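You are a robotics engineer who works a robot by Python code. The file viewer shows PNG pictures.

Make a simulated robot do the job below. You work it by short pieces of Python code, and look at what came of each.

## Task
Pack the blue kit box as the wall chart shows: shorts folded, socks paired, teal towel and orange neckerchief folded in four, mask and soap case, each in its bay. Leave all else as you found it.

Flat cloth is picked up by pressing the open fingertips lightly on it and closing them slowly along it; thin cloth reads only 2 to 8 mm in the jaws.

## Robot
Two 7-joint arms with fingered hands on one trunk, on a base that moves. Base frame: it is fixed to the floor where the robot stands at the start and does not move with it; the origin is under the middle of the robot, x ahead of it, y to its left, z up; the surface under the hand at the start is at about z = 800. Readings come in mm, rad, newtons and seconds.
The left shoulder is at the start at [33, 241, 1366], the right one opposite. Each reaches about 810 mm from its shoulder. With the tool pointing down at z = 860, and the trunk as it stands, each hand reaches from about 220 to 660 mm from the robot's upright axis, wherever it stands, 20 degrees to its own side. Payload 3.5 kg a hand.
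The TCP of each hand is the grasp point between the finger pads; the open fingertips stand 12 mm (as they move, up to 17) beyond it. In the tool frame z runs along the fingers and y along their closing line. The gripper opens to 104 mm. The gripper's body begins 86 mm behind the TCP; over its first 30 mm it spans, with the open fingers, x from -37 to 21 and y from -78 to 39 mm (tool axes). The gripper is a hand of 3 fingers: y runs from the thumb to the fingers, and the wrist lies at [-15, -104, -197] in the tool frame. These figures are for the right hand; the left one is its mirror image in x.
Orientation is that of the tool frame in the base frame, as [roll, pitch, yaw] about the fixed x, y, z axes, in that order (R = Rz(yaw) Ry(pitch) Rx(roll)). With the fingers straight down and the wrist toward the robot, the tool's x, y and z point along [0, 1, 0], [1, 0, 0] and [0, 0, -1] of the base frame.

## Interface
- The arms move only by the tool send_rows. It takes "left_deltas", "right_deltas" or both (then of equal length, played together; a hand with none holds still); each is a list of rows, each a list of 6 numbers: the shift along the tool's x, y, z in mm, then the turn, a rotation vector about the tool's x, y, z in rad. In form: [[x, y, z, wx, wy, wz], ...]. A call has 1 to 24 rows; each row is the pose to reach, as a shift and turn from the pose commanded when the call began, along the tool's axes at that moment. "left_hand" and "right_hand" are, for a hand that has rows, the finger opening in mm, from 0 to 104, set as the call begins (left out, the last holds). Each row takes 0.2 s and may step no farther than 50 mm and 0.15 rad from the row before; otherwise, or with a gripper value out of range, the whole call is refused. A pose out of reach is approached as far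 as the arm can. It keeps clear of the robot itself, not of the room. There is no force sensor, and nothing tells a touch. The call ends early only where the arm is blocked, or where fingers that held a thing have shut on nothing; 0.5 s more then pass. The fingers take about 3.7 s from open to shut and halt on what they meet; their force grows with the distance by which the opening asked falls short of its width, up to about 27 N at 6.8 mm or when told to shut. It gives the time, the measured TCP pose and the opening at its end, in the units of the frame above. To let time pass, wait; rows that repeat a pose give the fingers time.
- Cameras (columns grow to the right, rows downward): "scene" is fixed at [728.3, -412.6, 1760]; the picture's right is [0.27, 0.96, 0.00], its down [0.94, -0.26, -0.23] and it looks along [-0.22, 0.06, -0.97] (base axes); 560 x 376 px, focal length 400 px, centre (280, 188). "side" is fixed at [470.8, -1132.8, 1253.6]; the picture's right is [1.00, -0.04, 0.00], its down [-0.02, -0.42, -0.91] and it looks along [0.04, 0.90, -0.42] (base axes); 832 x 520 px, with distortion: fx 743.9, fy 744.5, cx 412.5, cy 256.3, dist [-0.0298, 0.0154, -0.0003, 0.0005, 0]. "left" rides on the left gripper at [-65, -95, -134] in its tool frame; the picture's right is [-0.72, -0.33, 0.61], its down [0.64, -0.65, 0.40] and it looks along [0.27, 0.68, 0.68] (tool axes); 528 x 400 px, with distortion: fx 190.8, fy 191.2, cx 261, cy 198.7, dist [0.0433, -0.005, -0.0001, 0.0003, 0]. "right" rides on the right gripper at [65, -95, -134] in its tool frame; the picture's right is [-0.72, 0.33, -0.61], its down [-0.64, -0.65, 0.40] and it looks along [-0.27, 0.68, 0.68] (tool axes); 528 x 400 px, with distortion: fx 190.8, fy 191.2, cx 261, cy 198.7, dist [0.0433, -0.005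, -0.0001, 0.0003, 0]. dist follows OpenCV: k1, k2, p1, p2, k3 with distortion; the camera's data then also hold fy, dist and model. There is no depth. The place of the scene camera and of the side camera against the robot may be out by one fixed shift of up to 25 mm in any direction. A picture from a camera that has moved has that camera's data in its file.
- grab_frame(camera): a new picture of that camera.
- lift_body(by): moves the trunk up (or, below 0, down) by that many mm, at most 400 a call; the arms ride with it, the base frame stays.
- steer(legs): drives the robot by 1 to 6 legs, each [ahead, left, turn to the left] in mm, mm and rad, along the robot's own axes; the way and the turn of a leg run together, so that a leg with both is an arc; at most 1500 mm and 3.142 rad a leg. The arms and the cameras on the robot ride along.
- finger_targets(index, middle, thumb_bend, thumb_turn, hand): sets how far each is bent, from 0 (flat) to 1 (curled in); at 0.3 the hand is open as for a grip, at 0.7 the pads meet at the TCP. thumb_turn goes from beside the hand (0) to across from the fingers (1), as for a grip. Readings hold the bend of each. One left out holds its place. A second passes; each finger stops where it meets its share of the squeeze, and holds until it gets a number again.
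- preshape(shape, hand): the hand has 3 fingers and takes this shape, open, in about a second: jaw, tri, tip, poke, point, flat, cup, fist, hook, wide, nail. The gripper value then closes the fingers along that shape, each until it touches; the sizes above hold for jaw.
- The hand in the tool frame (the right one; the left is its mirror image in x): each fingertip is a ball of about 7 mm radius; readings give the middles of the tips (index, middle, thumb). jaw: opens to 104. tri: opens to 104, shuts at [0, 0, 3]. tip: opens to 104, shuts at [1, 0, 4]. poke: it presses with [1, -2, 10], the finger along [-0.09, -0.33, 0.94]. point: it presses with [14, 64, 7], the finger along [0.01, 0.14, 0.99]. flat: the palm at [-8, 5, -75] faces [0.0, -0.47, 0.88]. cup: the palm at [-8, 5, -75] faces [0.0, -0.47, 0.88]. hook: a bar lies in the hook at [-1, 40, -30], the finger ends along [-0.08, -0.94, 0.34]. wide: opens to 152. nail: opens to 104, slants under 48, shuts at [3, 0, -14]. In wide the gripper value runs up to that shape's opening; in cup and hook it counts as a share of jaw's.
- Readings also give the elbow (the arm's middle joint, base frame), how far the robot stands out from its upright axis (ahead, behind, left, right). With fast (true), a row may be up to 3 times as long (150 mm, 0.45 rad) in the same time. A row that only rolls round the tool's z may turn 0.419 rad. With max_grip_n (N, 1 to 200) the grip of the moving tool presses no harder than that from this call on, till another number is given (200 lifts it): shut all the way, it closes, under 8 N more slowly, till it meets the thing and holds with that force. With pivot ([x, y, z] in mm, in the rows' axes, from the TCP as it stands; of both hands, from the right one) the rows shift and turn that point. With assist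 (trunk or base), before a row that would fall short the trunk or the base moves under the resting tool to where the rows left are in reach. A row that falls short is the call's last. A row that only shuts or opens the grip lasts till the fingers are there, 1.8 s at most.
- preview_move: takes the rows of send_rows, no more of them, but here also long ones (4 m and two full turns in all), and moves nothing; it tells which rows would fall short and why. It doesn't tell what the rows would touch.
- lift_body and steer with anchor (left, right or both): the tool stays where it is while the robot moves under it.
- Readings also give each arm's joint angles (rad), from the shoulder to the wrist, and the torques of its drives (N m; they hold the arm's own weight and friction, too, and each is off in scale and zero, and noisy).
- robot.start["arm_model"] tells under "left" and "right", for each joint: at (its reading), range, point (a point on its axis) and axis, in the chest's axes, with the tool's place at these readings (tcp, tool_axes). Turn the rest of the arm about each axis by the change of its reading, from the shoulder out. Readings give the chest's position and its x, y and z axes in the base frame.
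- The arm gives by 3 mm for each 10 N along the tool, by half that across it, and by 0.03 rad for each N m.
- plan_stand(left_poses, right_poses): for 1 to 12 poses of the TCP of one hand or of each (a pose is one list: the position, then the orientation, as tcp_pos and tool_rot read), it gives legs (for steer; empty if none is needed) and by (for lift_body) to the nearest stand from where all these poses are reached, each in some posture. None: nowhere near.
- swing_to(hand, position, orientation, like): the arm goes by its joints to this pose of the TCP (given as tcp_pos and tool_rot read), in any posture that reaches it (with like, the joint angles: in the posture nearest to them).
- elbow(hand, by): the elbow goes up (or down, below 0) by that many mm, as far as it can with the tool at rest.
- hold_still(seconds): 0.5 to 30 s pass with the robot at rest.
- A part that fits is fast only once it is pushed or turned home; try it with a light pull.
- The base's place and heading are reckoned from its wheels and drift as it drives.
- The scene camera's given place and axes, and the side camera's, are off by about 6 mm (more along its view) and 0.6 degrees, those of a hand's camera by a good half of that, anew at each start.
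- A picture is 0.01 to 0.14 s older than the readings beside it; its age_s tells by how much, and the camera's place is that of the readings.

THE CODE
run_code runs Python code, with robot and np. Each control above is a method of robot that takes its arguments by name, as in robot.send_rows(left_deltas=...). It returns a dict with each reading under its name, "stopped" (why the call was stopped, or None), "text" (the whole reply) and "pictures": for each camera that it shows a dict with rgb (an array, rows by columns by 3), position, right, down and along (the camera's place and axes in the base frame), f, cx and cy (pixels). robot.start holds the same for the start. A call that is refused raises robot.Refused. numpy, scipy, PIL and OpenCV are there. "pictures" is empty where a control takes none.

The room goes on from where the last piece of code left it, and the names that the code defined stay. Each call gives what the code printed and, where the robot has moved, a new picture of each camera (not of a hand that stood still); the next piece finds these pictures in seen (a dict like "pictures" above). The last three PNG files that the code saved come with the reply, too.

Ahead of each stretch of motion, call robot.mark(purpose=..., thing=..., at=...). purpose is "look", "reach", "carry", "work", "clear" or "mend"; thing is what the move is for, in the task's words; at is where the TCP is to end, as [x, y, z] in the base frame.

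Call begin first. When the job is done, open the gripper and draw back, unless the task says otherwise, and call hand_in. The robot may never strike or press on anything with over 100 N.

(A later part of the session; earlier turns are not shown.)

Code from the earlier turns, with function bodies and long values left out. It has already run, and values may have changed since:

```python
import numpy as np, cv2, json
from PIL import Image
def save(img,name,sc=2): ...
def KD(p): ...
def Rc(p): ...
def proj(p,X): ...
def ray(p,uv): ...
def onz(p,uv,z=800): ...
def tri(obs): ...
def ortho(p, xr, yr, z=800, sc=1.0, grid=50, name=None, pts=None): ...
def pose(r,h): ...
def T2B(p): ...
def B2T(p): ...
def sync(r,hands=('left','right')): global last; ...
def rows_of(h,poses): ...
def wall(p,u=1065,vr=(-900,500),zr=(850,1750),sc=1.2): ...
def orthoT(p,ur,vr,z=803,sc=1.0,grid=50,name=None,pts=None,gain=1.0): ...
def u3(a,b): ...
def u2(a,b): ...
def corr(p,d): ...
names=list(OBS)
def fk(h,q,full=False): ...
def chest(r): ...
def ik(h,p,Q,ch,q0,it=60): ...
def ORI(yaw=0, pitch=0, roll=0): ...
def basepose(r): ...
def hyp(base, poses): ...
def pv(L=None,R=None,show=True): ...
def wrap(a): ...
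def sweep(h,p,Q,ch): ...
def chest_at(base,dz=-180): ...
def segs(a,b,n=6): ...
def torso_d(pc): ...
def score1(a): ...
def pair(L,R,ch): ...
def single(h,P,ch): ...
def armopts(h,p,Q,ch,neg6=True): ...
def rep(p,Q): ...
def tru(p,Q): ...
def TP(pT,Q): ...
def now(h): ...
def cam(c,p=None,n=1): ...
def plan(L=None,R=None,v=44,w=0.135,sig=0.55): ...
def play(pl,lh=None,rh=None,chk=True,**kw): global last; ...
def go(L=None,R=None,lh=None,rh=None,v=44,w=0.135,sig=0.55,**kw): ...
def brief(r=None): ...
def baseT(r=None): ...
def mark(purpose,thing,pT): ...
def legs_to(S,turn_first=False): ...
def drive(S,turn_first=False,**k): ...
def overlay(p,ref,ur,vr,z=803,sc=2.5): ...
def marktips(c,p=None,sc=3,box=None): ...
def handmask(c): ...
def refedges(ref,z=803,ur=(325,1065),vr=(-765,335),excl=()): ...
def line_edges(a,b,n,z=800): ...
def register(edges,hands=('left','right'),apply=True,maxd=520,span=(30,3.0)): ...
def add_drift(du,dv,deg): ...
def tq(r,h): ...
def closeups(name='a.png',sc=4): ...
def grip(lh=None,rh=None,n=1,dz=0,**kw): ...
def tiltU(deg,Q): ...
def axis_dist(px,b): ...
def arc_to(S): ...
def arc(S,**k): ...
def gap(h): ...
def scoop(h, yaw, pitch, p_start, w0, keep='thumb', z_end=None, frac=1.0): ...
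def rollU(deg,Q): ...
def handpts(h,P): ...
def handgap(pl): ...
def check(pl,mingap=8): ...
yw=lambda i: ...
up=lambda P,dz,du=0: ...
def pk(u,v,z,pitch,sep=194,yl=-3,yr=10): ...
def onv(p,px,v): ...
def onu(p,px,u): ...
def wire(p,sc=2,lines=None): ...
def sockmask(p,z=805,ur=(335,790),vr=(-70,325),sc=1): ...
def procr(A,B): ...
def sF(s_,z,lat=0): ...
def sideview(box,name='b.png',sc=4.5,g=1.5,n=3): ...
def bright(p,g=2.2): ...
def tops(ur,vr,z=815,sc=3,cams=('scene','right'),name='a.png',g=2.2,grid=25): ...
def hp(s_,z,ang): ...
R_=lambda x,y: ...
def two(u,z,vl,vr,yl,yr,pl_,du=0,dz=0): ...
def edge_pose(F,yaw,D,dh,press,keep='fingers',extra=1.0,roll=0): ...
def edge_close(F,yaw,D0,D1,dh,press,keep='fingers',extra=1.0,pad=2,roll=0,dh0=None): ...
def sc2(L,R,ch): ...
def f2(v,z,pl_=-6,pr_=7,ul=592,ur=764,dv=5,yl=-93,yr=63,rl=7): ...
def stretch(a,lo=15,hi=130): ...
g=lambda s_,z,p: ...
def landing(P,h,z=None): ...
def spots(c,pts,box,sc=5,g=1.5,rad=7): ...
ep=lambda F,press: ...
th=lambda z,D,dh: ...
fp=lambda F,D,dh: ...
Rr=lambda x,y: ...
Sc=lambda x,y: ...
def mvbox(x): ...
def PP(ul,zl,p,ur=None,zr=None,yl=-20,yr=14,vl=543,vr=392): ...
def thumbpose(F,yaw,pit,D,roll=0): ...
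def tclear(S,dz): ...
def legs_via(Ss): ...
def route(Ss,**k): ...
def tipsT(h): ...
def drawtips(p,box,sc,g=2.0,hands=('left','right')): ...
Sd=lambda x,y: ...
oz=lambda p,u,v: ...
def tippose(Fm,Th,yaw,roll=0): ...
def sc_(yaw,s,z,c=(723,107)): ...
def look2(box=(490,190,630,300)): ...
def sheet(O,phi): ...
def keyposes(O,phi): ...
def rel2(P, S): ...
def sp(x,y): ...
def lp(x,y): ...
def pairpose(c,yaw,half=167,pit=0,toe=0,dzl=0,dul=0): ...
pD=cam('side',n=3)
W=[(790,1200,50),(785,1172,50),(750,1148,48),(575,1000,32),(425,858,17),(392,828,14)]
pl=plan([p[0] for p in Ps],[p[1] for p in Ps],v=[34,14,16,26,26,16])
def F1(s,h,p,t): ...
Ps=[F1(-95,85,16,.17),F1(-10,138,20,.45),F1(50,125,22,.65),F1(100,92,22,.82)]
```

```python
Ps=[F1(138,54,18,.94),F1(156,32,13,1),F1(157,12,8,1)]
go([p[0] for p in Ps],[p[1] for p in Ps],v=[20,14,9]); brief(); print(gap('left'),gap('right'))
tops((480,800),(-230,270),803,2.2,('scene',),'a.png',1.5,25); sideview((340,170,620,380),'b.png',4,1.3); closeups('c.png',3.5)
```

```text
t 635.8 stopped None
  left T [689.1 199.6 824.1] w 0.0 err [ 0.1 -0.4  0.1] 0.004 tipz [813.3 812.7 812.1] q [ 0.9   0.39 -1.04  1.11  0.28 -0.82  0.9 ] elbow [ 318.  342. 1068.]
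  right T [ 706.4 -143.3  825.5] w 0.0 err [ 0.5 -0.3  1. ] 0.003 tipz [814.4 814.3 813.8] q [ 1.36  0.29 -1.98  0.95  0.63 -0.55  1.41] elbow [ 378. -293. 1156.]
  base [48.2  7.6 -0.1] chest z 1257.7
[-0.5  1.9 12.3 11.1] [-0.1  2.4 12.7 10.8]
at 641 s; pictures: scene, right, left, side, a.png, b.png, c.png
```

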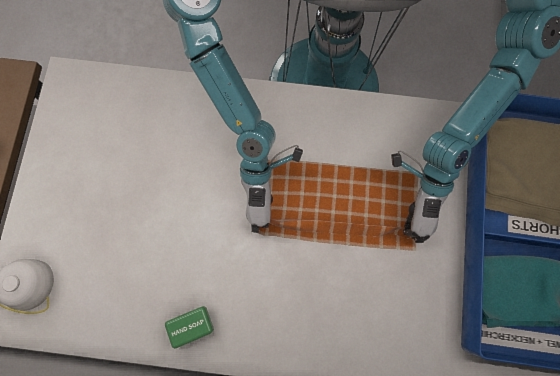

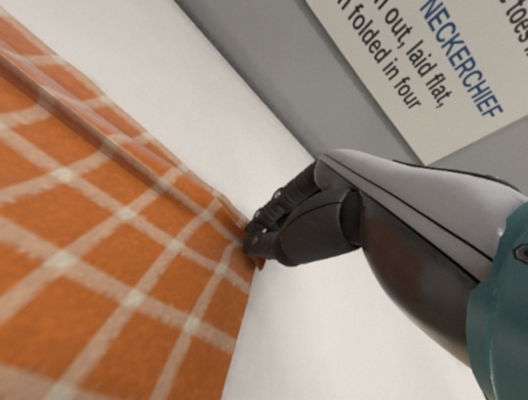

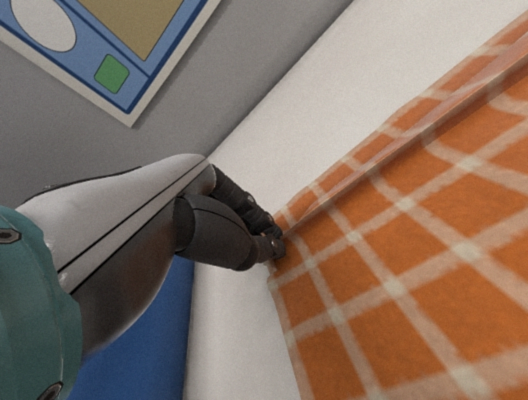

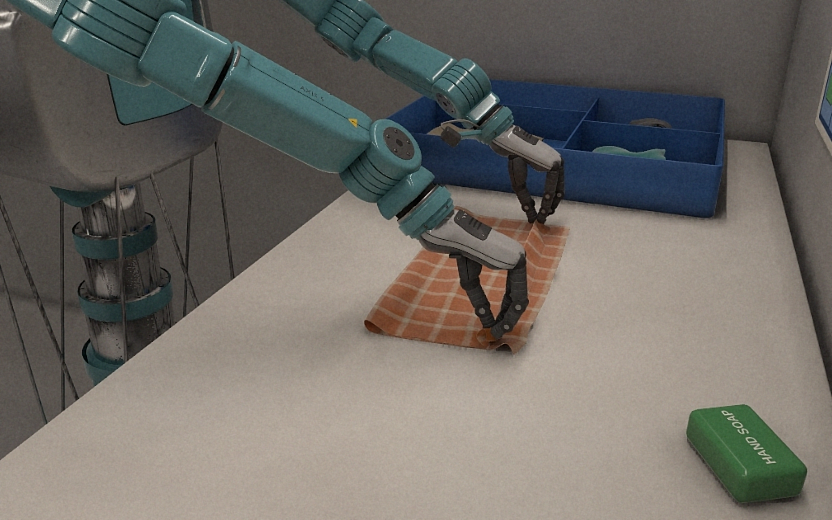

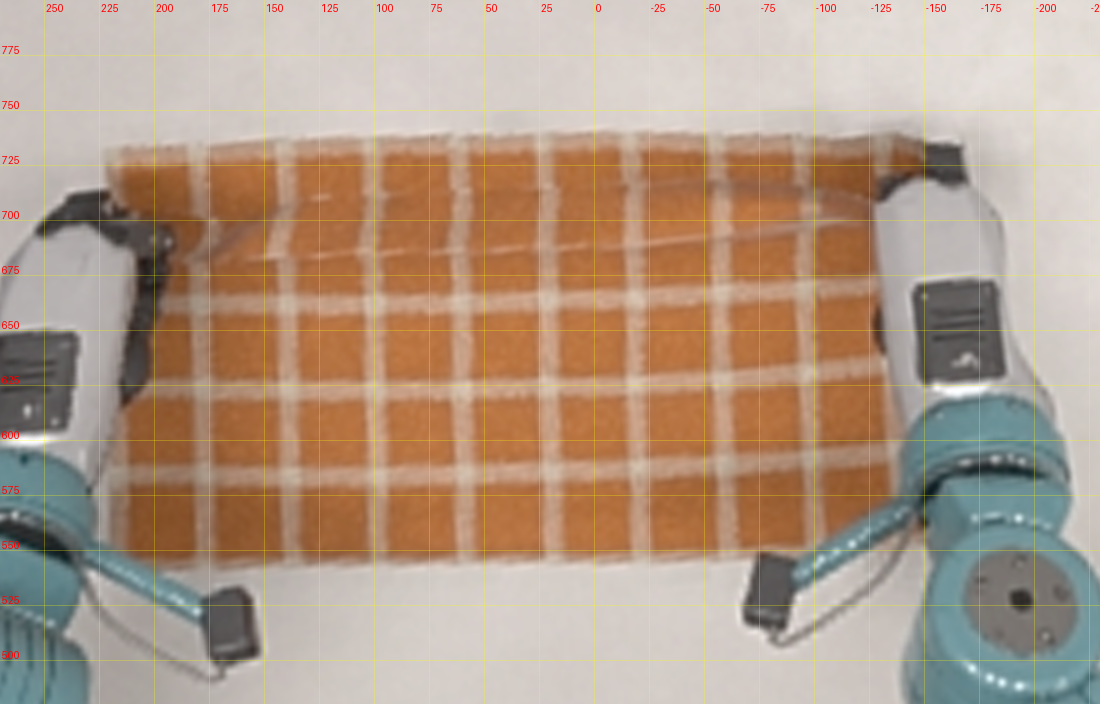

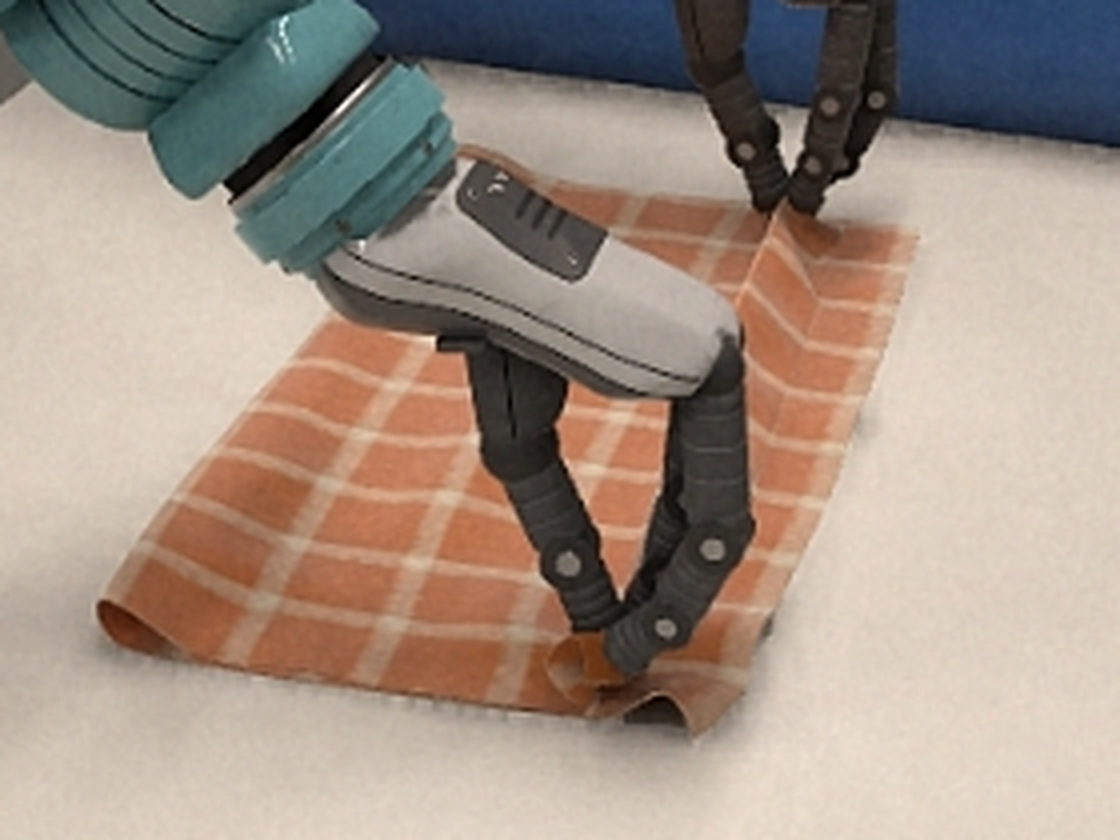

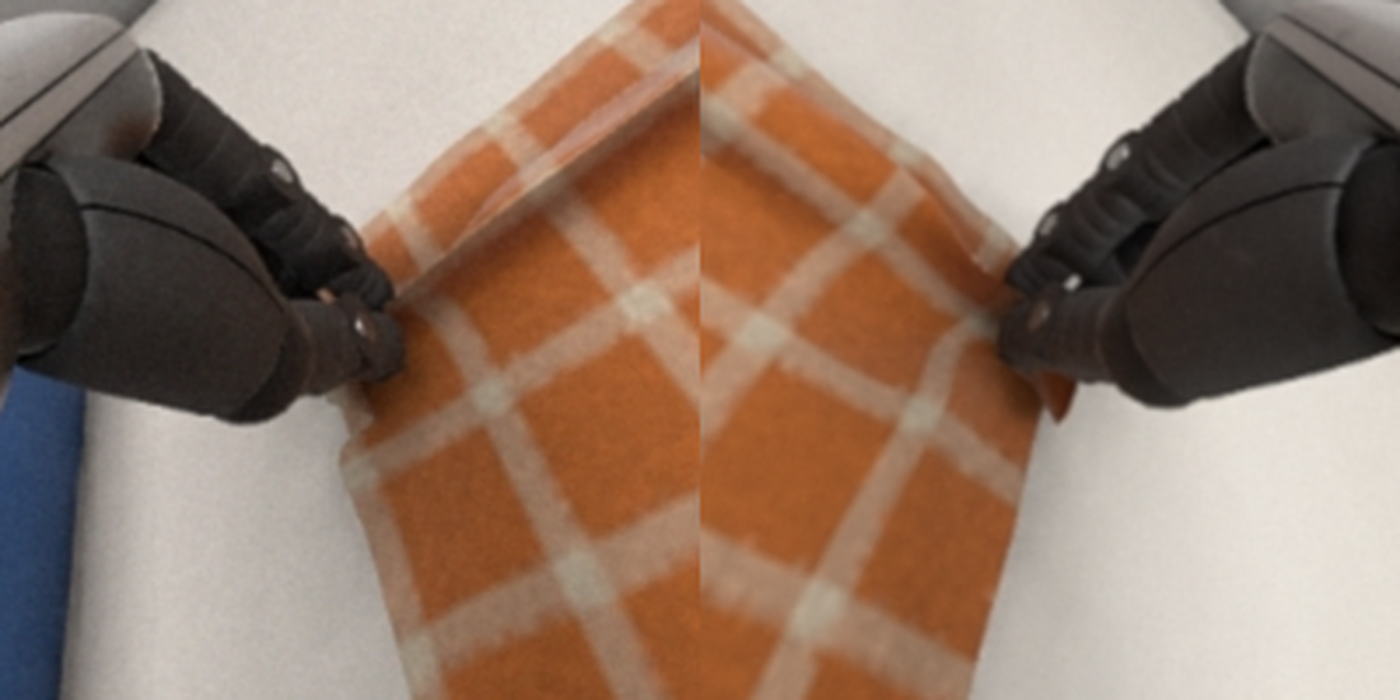

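```python
Ps=[F1(159,27,22,1)]
go([p[0] for p in Ps],[p[1] for p in Ps],v=10)
mark('clear','orange neckerchief',[715,28,885])
A=F1(166,33,20,1); Bq=F1(178,48,16,1); Cq=F1(170,85,14,1)
go([A[0],Bq[0],Cq[0]],[A[1],Bq[1],Cq[1]],lh=54,rh=54,v=[4,6,22]); brief()
tops((480,800),(-230,270),805,2.2,('scene',),'a.png',1.5,25); sideview((340,190,620,380),'b.png',4.5,1.3); closeups('c.png',3.5)
```

```text
t 645.3 stopped None
  left T [701.2 199.9 897.5] w 53.4 err [-0.8 -0.1  0.5] 0.004 tipz [895.1 895.  880.1] q [ 0.92  0.47 -0.99  1.33  0.24 -0.93  0.93] elbow [ 318.  365. 1080.]
  right T [ 718.9 -143.6  900.8] w 53.8 err [-0.6 -0.6  0.4] 0.002 tipz [898.2 898.9 883. ] q [ 1.5   0.39 -1.98  1.19  0.52 -0.67  1.53] elbow [ 382. -324. 1198.]
  base [48.2  7.6 -0.1] chest z 1257.3
at 645 s; pictures: scene, right, left, side, a.png, b.png, c.png
```

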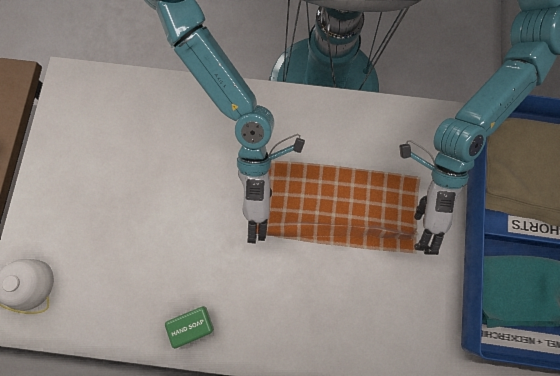

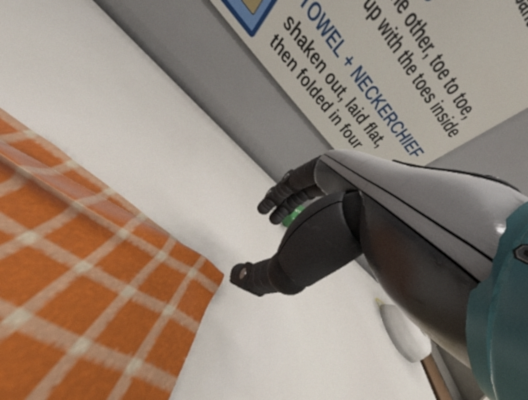

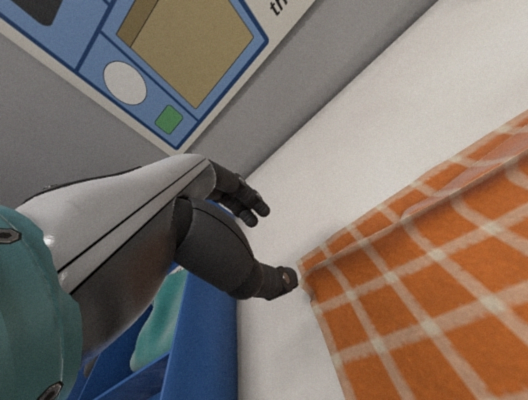

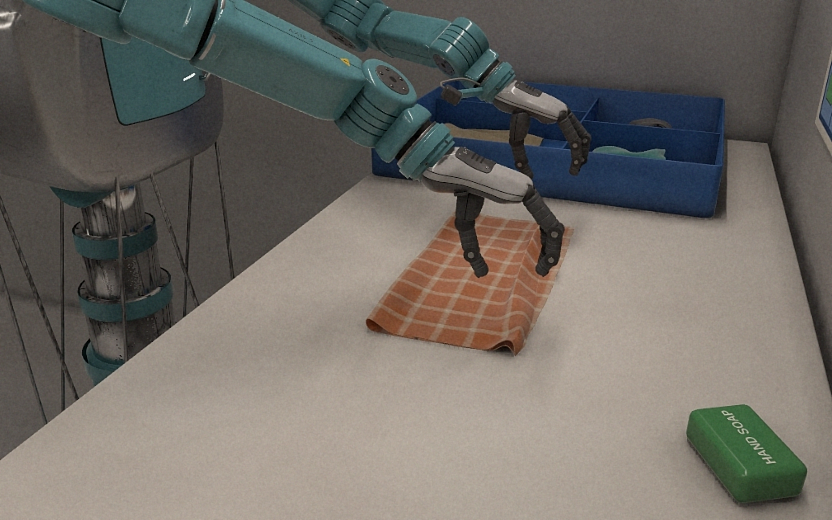

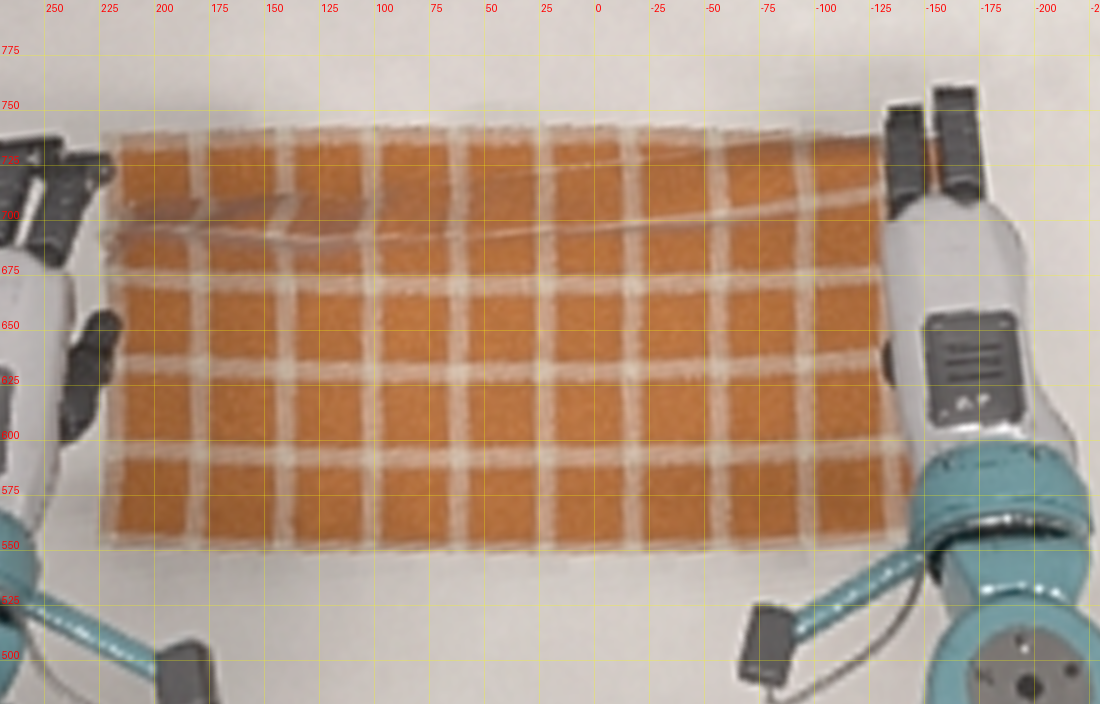

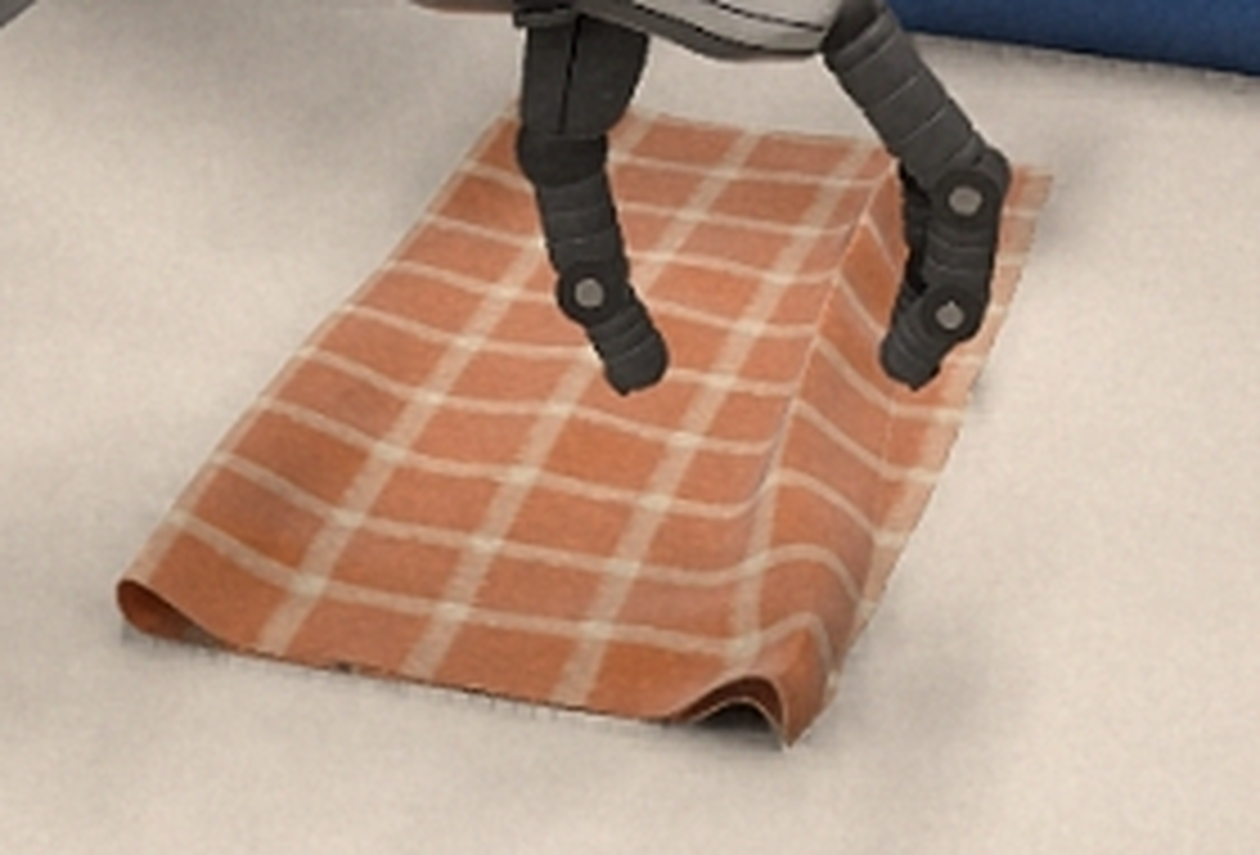

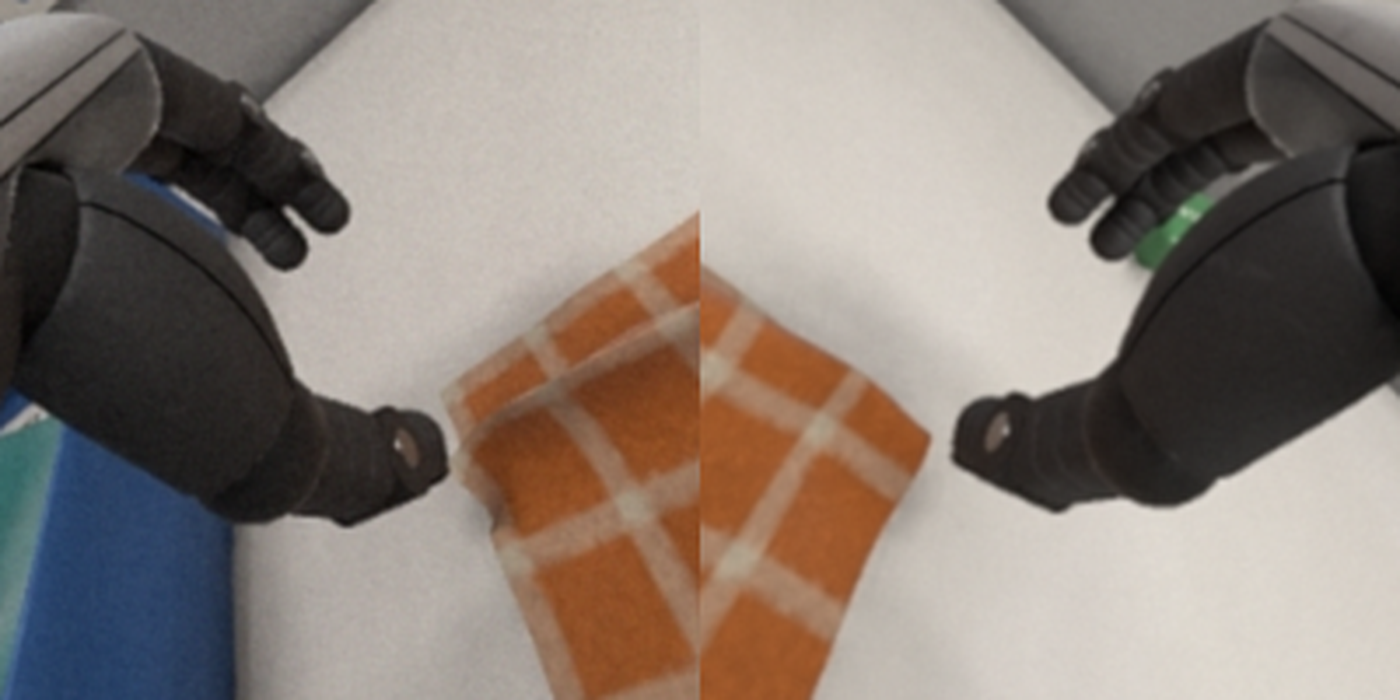

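```python
pD=cam('side',n=4); pR=cam('right',n=4)
Image.fromarray(np.array(orthoT(pR,(520,770),(-200,-60),806,4,10,gain=1.2))).save('a.png')
def sp(x,y): return np.array([[340+x/4.5-.5,190+y/4.5-.5]])
print('far corner',B2T(onz(pD,sp(790,746),803)).round(1),'fold',B2T(onz(pD,sp(150,638),802)).round(1),onv(pD,sp(117,598),-170).round(1),onv(pD,sp(128,577),-170).round(1),'hump',onv(pD,sp(750,675),-165).round(1),onv(pD,sp(750,700),-165).round(1))
for yl,yr in((-110,-68),(-105,-62),(-100,-55),(-95,-50)):
    L=edge_pose([714,-120,813.5],yl,67,-4,4.5,'thumb',-1); R=edge_pose([574,-124,813.5],yr,67,-4,4.5,'thumb',-1)
    Lc=edge_pose([714,-120,813.5],yl,17,-3,4.5,'thumb',-1); Rc=edge_pose([574,-124,813.5],yr,17,-3,4.5,'thumb',-1)
    res=[]
    for hd in(-15,-25,-35,-45):
        for u in(80,120):
            for v in(-120,-60,0,60):
                for dz in(-110,-180):
                    s=sc2(L,R,chest_at((u,v,hd),dz))
                    if isinstance(s,tuple) and isinstance(s[0],(int,float,np.integer)) and len(s)>2: res.append((s[:3],(u,v,hd),dz))
    res.sort(key=lambda x:-min(x[0][1:])); print(yl,yr,handgap({'left':[L,Lc],'right':[R,Rc]}).round(),res[:6])
```

```text
far corner [[ 734.6 -167.4  803. ]] fold [[ 568.  -170.8  802. ]] [ 558.7 -170.   811.6] [ 562.  -170.   818.4] hump [ 723.3 -165.   819.4] [ 723.7 -165.   812.4]
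-110 -68 [15. 21.] [((5, 66, 44), (120, 0, -25), -180), ((5, 95, 24), (120, 60, -35), -180), ((-10, 23, 52), (120, -60, -15), -180), ((5, 86, 15), (120, -120, -15), -180), ((5, 124, 6), (120, -60, -25), -180)]
-105 -62 [17. 22.] [((7, 80, 49), (120, 0, -25), -180), ((5, 37, 58), (120, -60, -15), -180), ((7, 109, 30), (120, 60, -35), -180), ((7, 100, 20), (120, -120, -15), -180), ((7, 124, 12), (120, -60, -25), -180)]
-100 -55 [22. 27.] [((12, 95, 54), (120, 0, -25), -180), ((12, 51, 62), (120, -60, -15), -180), ((12, 123, 36), (120, 60, -35), -180), ((12, 114, 26), (120, -120, -15), -180), ((12, 124, 18), (120, -60, -25), -180), ((4, 4, 12), (120, 60, -35), -110)]
-95 -50 [26. 31.] [((16, 65, 67), (120, -60, -15), -180), ((16, 109, 58), (120, 0, -25), -180), ((16, 124, 40), (120, 60, -35), -180), ((16, 121, 30), (120, -120, -15), -180), ((16, 124, 22), (120, -60, -25), -180), ((16, 17, 81), (120, 60, -25), -180)]
at 645 s; pictures: a.png
```

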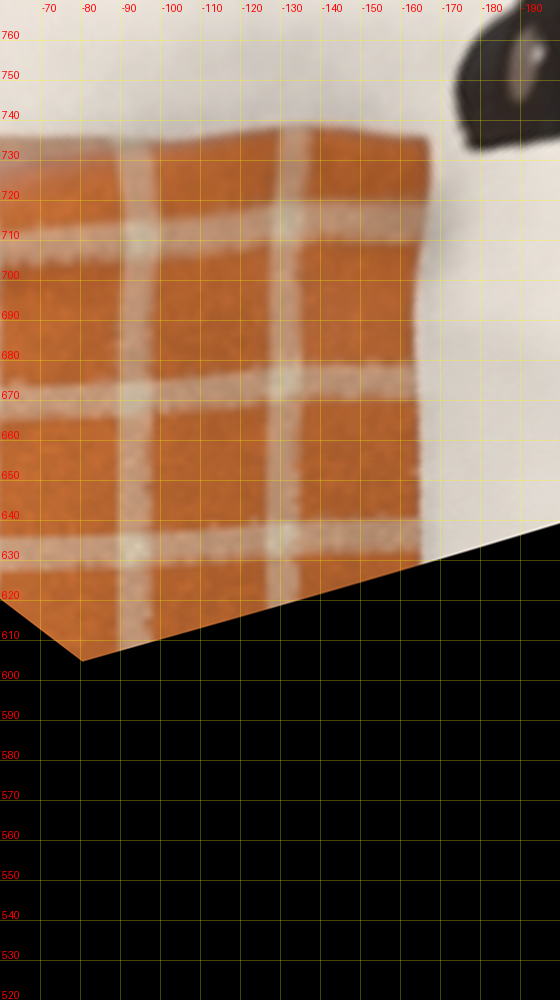

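```python
def PB(u,z,p,yl=-20,yr=24,vc=468,half=68,dzl=0,dul=0): return TP([u+dul,vc+half,z+dzl],ORI(yl,p)),TP([u,vc-half,z],ORI(yr,p))
for yl,yr in((-20,24),(-14,28),(-24,18)):
  for S in((138,325,4),(138,325,10),(130,325,15)):
    for dz in(-150,-184):
        ch=chest_at(S,dz)
        print(yl,yr,S,dz,tclear(S,dz),[sc2(*PB(u,z,p,yl,yr),ch)[:3] for u,z,p in((900,1200,45),(800,1080,35),(715,990,28),(800,925,24),(858,860,22),(858,850,12))])
```

```text
-20 24 (138, 325, 4) -150 (94, 53) [(82, 133, 93), (77, 155, 111), (74, 117, 114), (71, 144, 98), (3, 55, 3), (False, True)]
-20 24 (138, 325, 4) -184 (70, 41) [(82, 133, 93), (77, 156, 112), (74, 104, 115), (71, 148, 103), (57, 111, 57), (-7, 55, -7)]
-20 24 (138, 325, 10) -150 (94, 53) [(82, 87, 114), (77, 141, 126), (74, 140, 125), (71, 128, 116), (True, False), (True, False)]
-20 24 (138, 325, 10) -184 (70, 41) [(82, 95, 114), (77, 142, 127), (74, 126, 113), (71, 133, 120), (40, 40, 102), (True, False)]
-20 24 (130, 325, 15) -150 (100, 60) [(0, 0, 128), (77, 125, 138), (74, 140, 112), (71, 109, 128), (True, False), (True, False)]
-20 24 (130, 325, 15) -184 (77, 49) [(8, 8, 128), (77, 127, 139), (74, 142, 99), (71, 115, 132), (True, False), (True, False)]
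-14 28 (138, 325, 4) -150 (94, 53) [(81, 133, 95), (76, 153, 113), (70, 110, 117), (66, 143, 101), (-1, 76, -1), (False, True)]
-14 28 (138, 325, 4) -184 (70, 41) [(81, 133, 95), (76, 154, 114), (70, 97, 118), (66, 147, 105), (53, 114, 53), (False, True)]
-14 28 (138, 325, 10) -150 (94, 53) [(81, 112, 116), (76, 139, 129), (70, 132, 125), (66, 127, 118), (6, 6, 72), (True, False)]
-14 28 (138, 325, 10) -184 (70, 41) [(81, 113, 116), (76, 141, 130), (70, 119, 112), (66, 132, 122), (61, 61, 104), (1, 1, 66)]
-14 28 (130, 325, 15) -150 (100, 60) [(28, 28, 130), (76, 124, 141), (70, 138, 111), (66, 109, 131), (True, False), (True, False)]
-14 28 (130, 325, 15) -184 (77, 49) [(36, 36, 130), (76, 126, 141), (70, 141, 99), (66, 115, 134), (True, False), (True, False)]
-24 18 (138, 325, 4) -150 (94, 53) [(81, 132, 88), (76, 155, 106), (70, 124, 108), (66, 144, 94), (3, 37, 3), (True, True)]
-24 18 (138, 325, 4) -184 (70, 41) [(81, 132, 88), (76, 156, 106), (70, 111, 110), (66, 148, 98), (57, 93, 57), (-6, 40, -6)]
-24 18 (138, 325, 10) -150 (94, 53) [(63, 63, 109), (76, 141, 122), (70, 146, 122), (66, 128, 112), (True, False), (True, False)]
-24 18 (138, 325, 10) -184 (70, 41) [(72, 72, 109), (76, 143, 122), (70, 133, 116), (66, 133, 116), (22, 22, 98), (True, False)]
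-24 18 (130, 325, 15) -150 (100, 60) [(True, False), (76, 125, 133), (70, 141, 115), (66, 109, 125), (True, False), (True, False)]
-24 18 (130, 325, 15) -184 (77, 49) [(True, False), (76, 127, 134), (70, 143, 102), (66, 115, 128), (True, False), (True, False)]
at 645 s; pictures: none, as the robot has not moved
```

```python
S=(120,-5,-24); yl,yr=-100,-57
FL=np.array([713,-121,813.5]); FR=np.array([578,-127,813.5])
L=edge_pose(FL,yl,67,-4,4.5,'thumb',-1); R=edge_pose(FR,yr,71,-4,4.5,'thumb',-1)
Lr=rel2(up(L,135),S); Rr=rel2(up(R,135),S); print(B2T(Lr[0]).round(),B2T(Rr[0]).round())
print(sc2(L,R,chest_at(S,-180)),sc2(Lr,Rr,chest_at(baseT(),-110)),tclear(S,-180))
pl=plan([Lr],[Rr]); print(check(pl),handgap(pl).round())
```

```text
[646. 105. 944.] [547.  59. 944.]
(3, 91, 55, 3) (3, 99, 57, 3) (92, 296)
True [167. 150. 130. 111.  92.  73.  55.  37.  22.  12.  11.  13.]
at 645 s; pictures: scene, side
```

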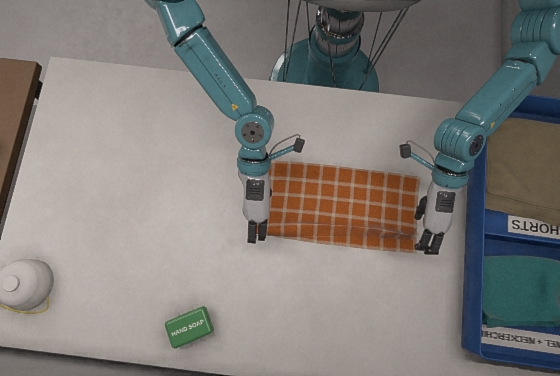

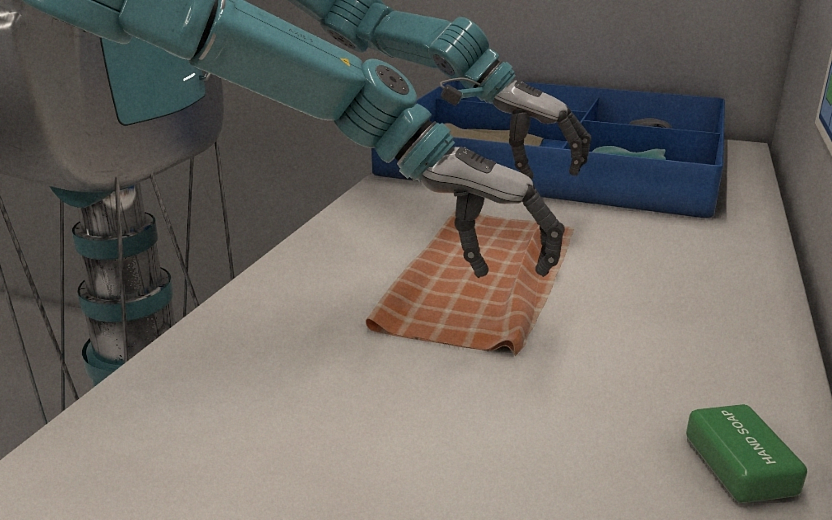

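```python
yl,yr=-104,-55
FL=np.array([715,-121,813.5]); FR=np.array([577,-128,813.5])
L=edge_pose(FL,yl,67,-4,4.5,'thumb',-1); R=edge_pose(FR,yr,71,-4,4.5,'thumb',-1)
Lr=rel2(up(up(L,135),0),S); Rr=rel2(up(R,135,-8),S)
pl=plan([Lr],[Rr]); print(handgap(pl).round(), handgap({'left':[L],'right':[R]}), sc2(L,R,chest_at(S,-180)))
mark('reach','orange neckerchief',[650,-150,810])
play(pl,52,56)
arc(S); add_drift(0,0,-0.6)
r=robot.lift_body(by=-72); sync(r); brief()
pS=cam('scene',n=3); pD=cam('side',n=3)
save(drawtips(pD,(300,170,620,380),4,1.4),'b.png',1)
tops((520,770),(-210,-40),805,3,('scene','left','right'),'a.png',1.4,20)
```

```text
[169. 154. 137. 121. 105.  89.  73.  58.  44.  33.  28.  28.  27.] [19.02055949] (12, 74, 58, 12)
t 651.6 stopped None
  left T [ 706.  -151.6  874.4] w 52.2 err [0. 0. 0.] 0.0 tipz [860.6 860.5 867.5] q [ 1.15  0.22 -0.69  1.    1.16 -1.45 -0.95] elbow [ 543.  125. 1043.]
  right T [ 588.6 -156.   874.3] w 55.0 err [0. 0. 0.] 0.0 tipz [860.8 860.9 867.4] q [ 1.02 -0.16 -1.11  1.42  0.15 -1.98  1.58] elbow [ 331. -281. 1006.]
  base [116.9  -4.8 -23.8] chest z 1186.4
Traceback (most recent call last):
  File "code256", line 10, in <module>
    pS=cam('scene',n=3); pD=cam('side',n=3)
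  File "code15", line 13, in cam
    q=corr(p,CAL[c])
  File "code6", line 34, in corr
    q=dict(p); M=Rc(p);
                 ~~^^^
TypeError: 'tuple' object is not callable
at 652 s; pictures: scene, right, left, side
```

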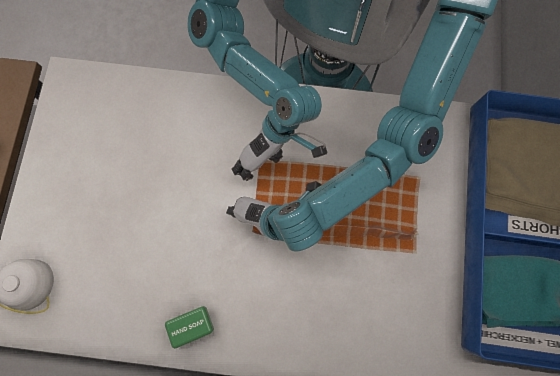

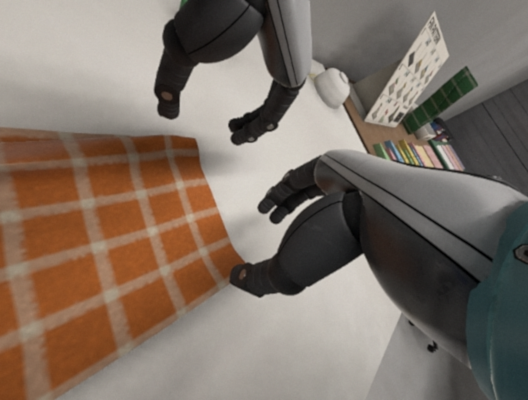

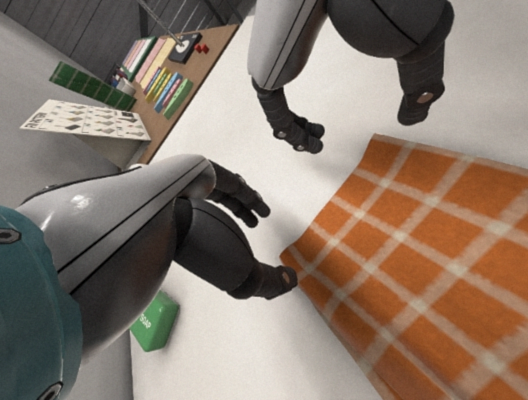

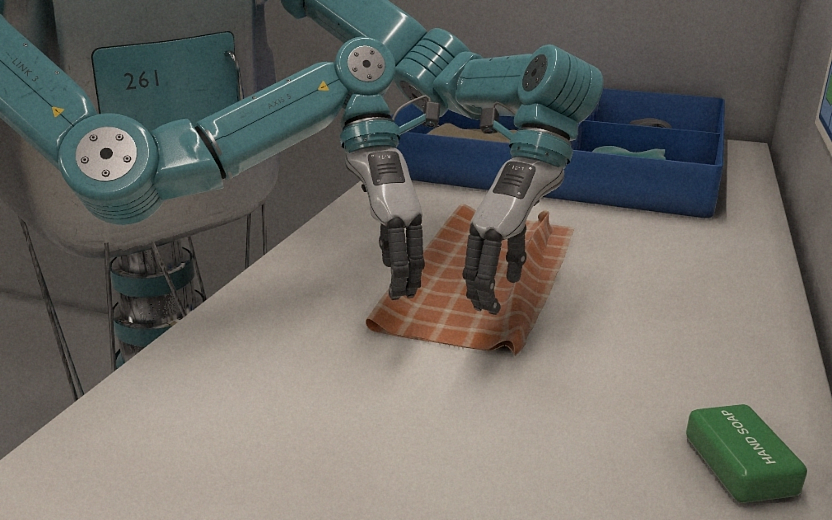

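```python
import linecache
src=''.join(linecache.getlines(corr.__code__.co_filename)); print([l for l in src.splitlines() if 'Rc' in l])
import types
used=set()
for k,f in list(globals().items()):
    if isinstance(f,types.FunctionType) and f.__globals__ is globals():
        def names(c):
            s=set(c.co_names)
            for k_ in c.co_consts:
                if isinstance(k_,types.CodeType): s|=names(k_)
            return s
        used|={n for n in names(f.__code__) if n in globals()}
print(sorted((n,type(globals()[n]).__name__) for n in used if not isinstance(globals()[n],(types.FunctionType,types.ModuleType))))
```

```text
['    q=dict(p); M=Rc(p); ', "        if c in('scene','side'): R+=list((d[:3]@Rc(P0[c])-sh)/6)+list(d[3:]/0.009)"]
[('AM', 'dict'), ('BOX', 'list'), ('BOX0', 'list'), ('CAL', 'dict'), ('DR', 'list'), ('E', 'ndarray'), ('E0', 'ndarray'), ('F0', 'ndarray'), ('H', 'ndarray'), ('LIM', 'ndarray'), ('PSI', 'ndarray'), ('R0', 'Rotation'), ('RT', 'Rotation'), ('RZ0', 'ndarray'), ('Rc', 'tuple'), ('Rot', 'type'), ('Slerp', 'type'), ('T0', 'ndarray'), ('TH', 'float64'), ('c_', 'list'), ('cmd', 'dict'), ('dF', 'ndarray'), ('dd', 'ndarray'), ('full', 'dict'), ('last', 'dict'), ('r_', 'tuple'), ('robot', 'Robot'), ('sd', 'dict'), ('x', 'int')]
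at 652 s; pictures: none, as the robot has not moved
```

```python
Rc=lambda p:np.array([p['right'],p['down'],p['along']],float)
pS=cam('scene',n=3); pD=cam('side',n=3)
save(drawtips(pD,(300,170,620,380),4,1.4),'b.png',1)
tops((520,770),(-210,-40),805,3,('scene','left','right'),'a.png',1.4,20)
```

```text
at 652 s; pictures: b.png, a.png
```

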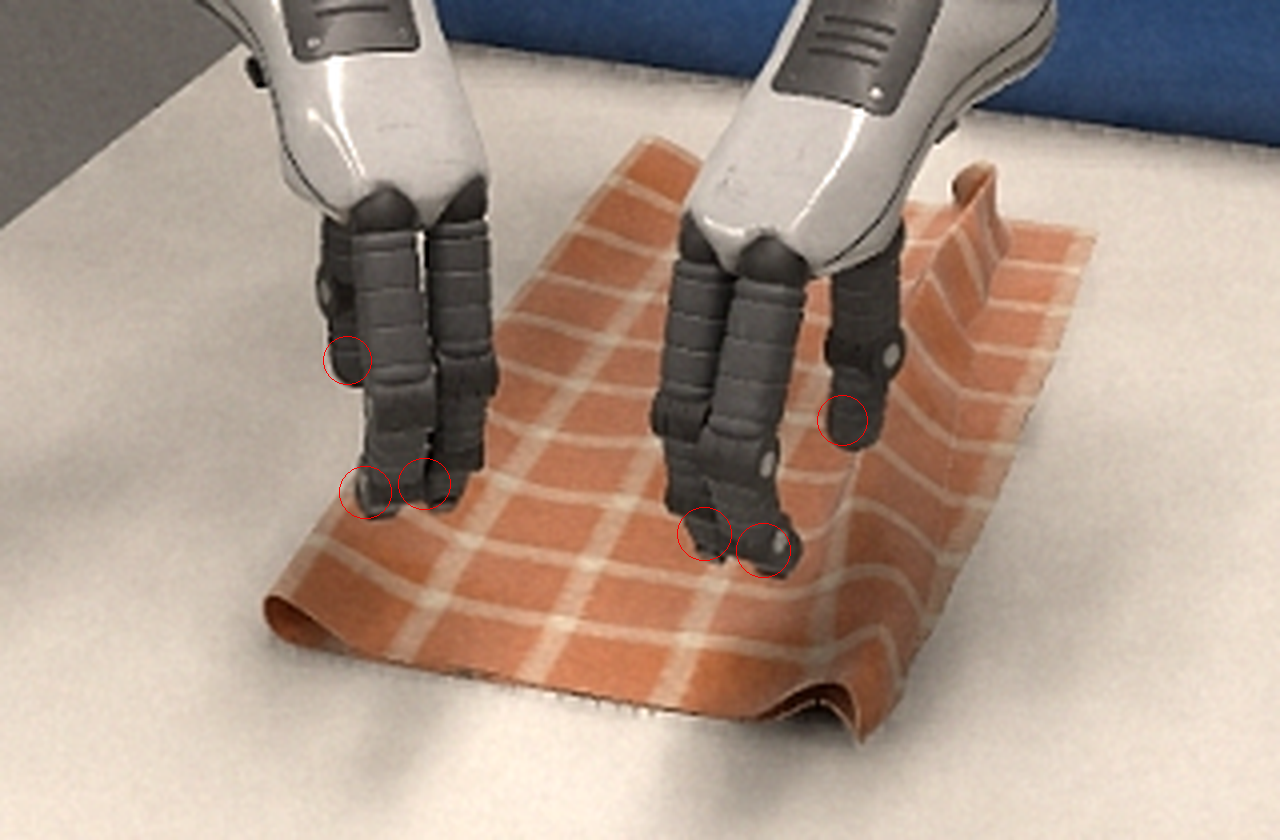

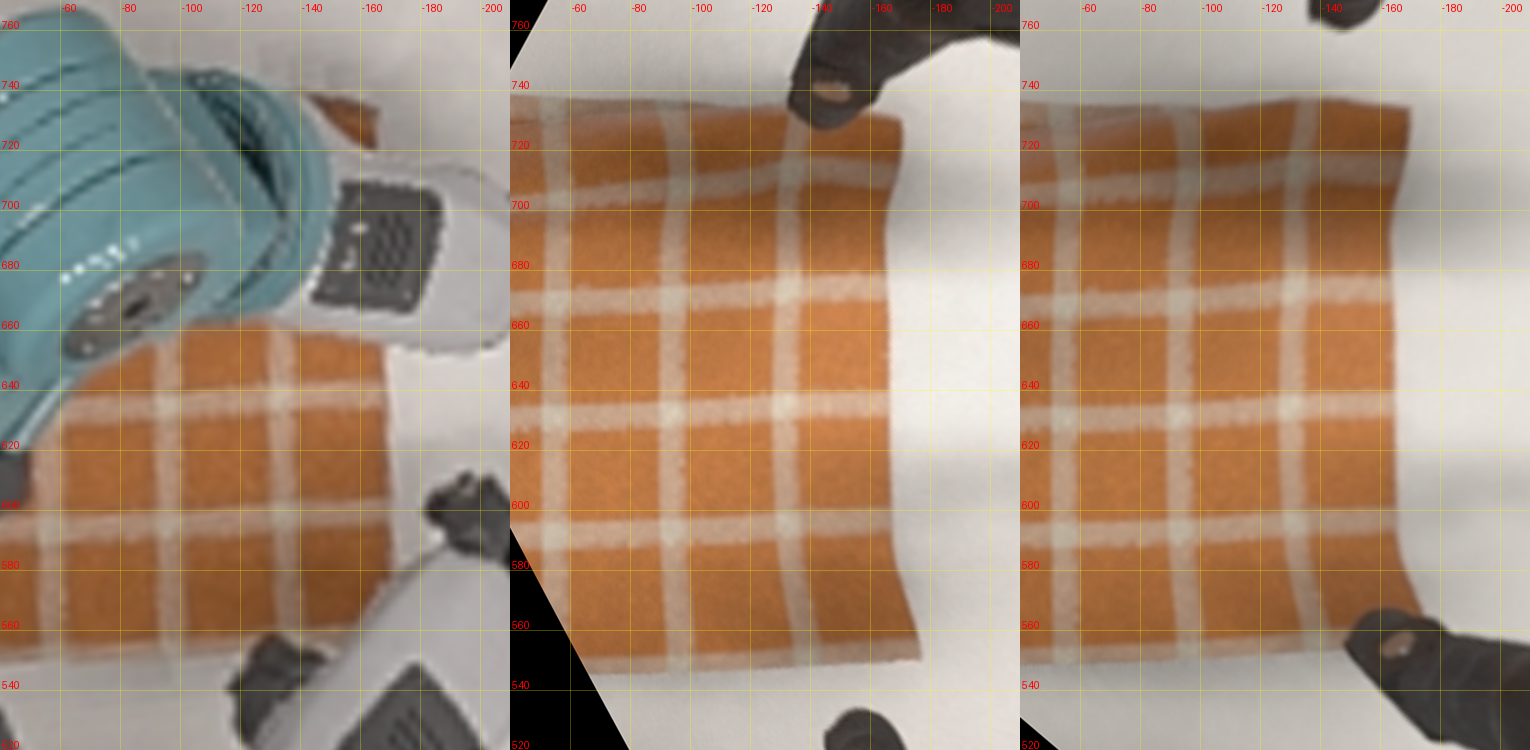

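```python
FL=np.array([714,-121,813.5]); FR=np.array([577,-125,813.5])
L=edge_pose(FL,yl,67,-4,4.8,'thumb',-1); R=edge_pose(FR,yr,70,-4,4.8,'thumb',-1)
print(landing(L,'left').round(1),landing(R,'right').round(1))
cl=edge_close(FL,yl,67,17,-2.6,4.9,'thumb',-1,dh0=-4,pad=3); cr=edge_close(FR,yr,70,17,-2.6,4.9,'thumb',-1,dh0=-4)
print(len(cl),len(cr),handgap({'left':cl,'right':cr}).round())
go(L=[up(L,20),L],R=[up(R,20),R],v=[22,9]); brief()
closeups('a.png',3.5); sideview((340,260,560,380),'b.png',5,1.3)
```

```text
[[ 691.8 -184.   802.3]
 [ 708.8 -187.7  802.2]
 [ 713.8 -120.2  809.3]] [[ 621.3 -178.4  802.5]
 [ 608.2 -188.7  802.8]
 [ 577.7 -125.2  809.2]]
12 12 [20. 22. 24. 26. 28. 30. 31. 32. 32. 32. 32. 32.]
t 653.3 stopped None
  left T [ 706.  -155.6  813.7] w 51.5 err [ 0.2 -1.9  4.6] 0.014 tipz [800.9 800.6 806.4] q [ 1.1   0.17 -0.7   0.83  1.15 -1.32 -1.09] elbow [ 532.  113. 1029.]
  right T [ 598.6 -154.   813.5] w 55.0 err [ 1.5 -0.2  4.4] 0.018 tipz [800.7 801.5 806.1] q [ 1.11 -0.13 -1.37  1.25  0.34 -1.76  1.78] elbow [ 339. -291. 1019.]
  base [116.9  -4.8 -23.8] chest z 1185.9
at 653 s; pictures: scene, right, left, side, a.png, b.png
```

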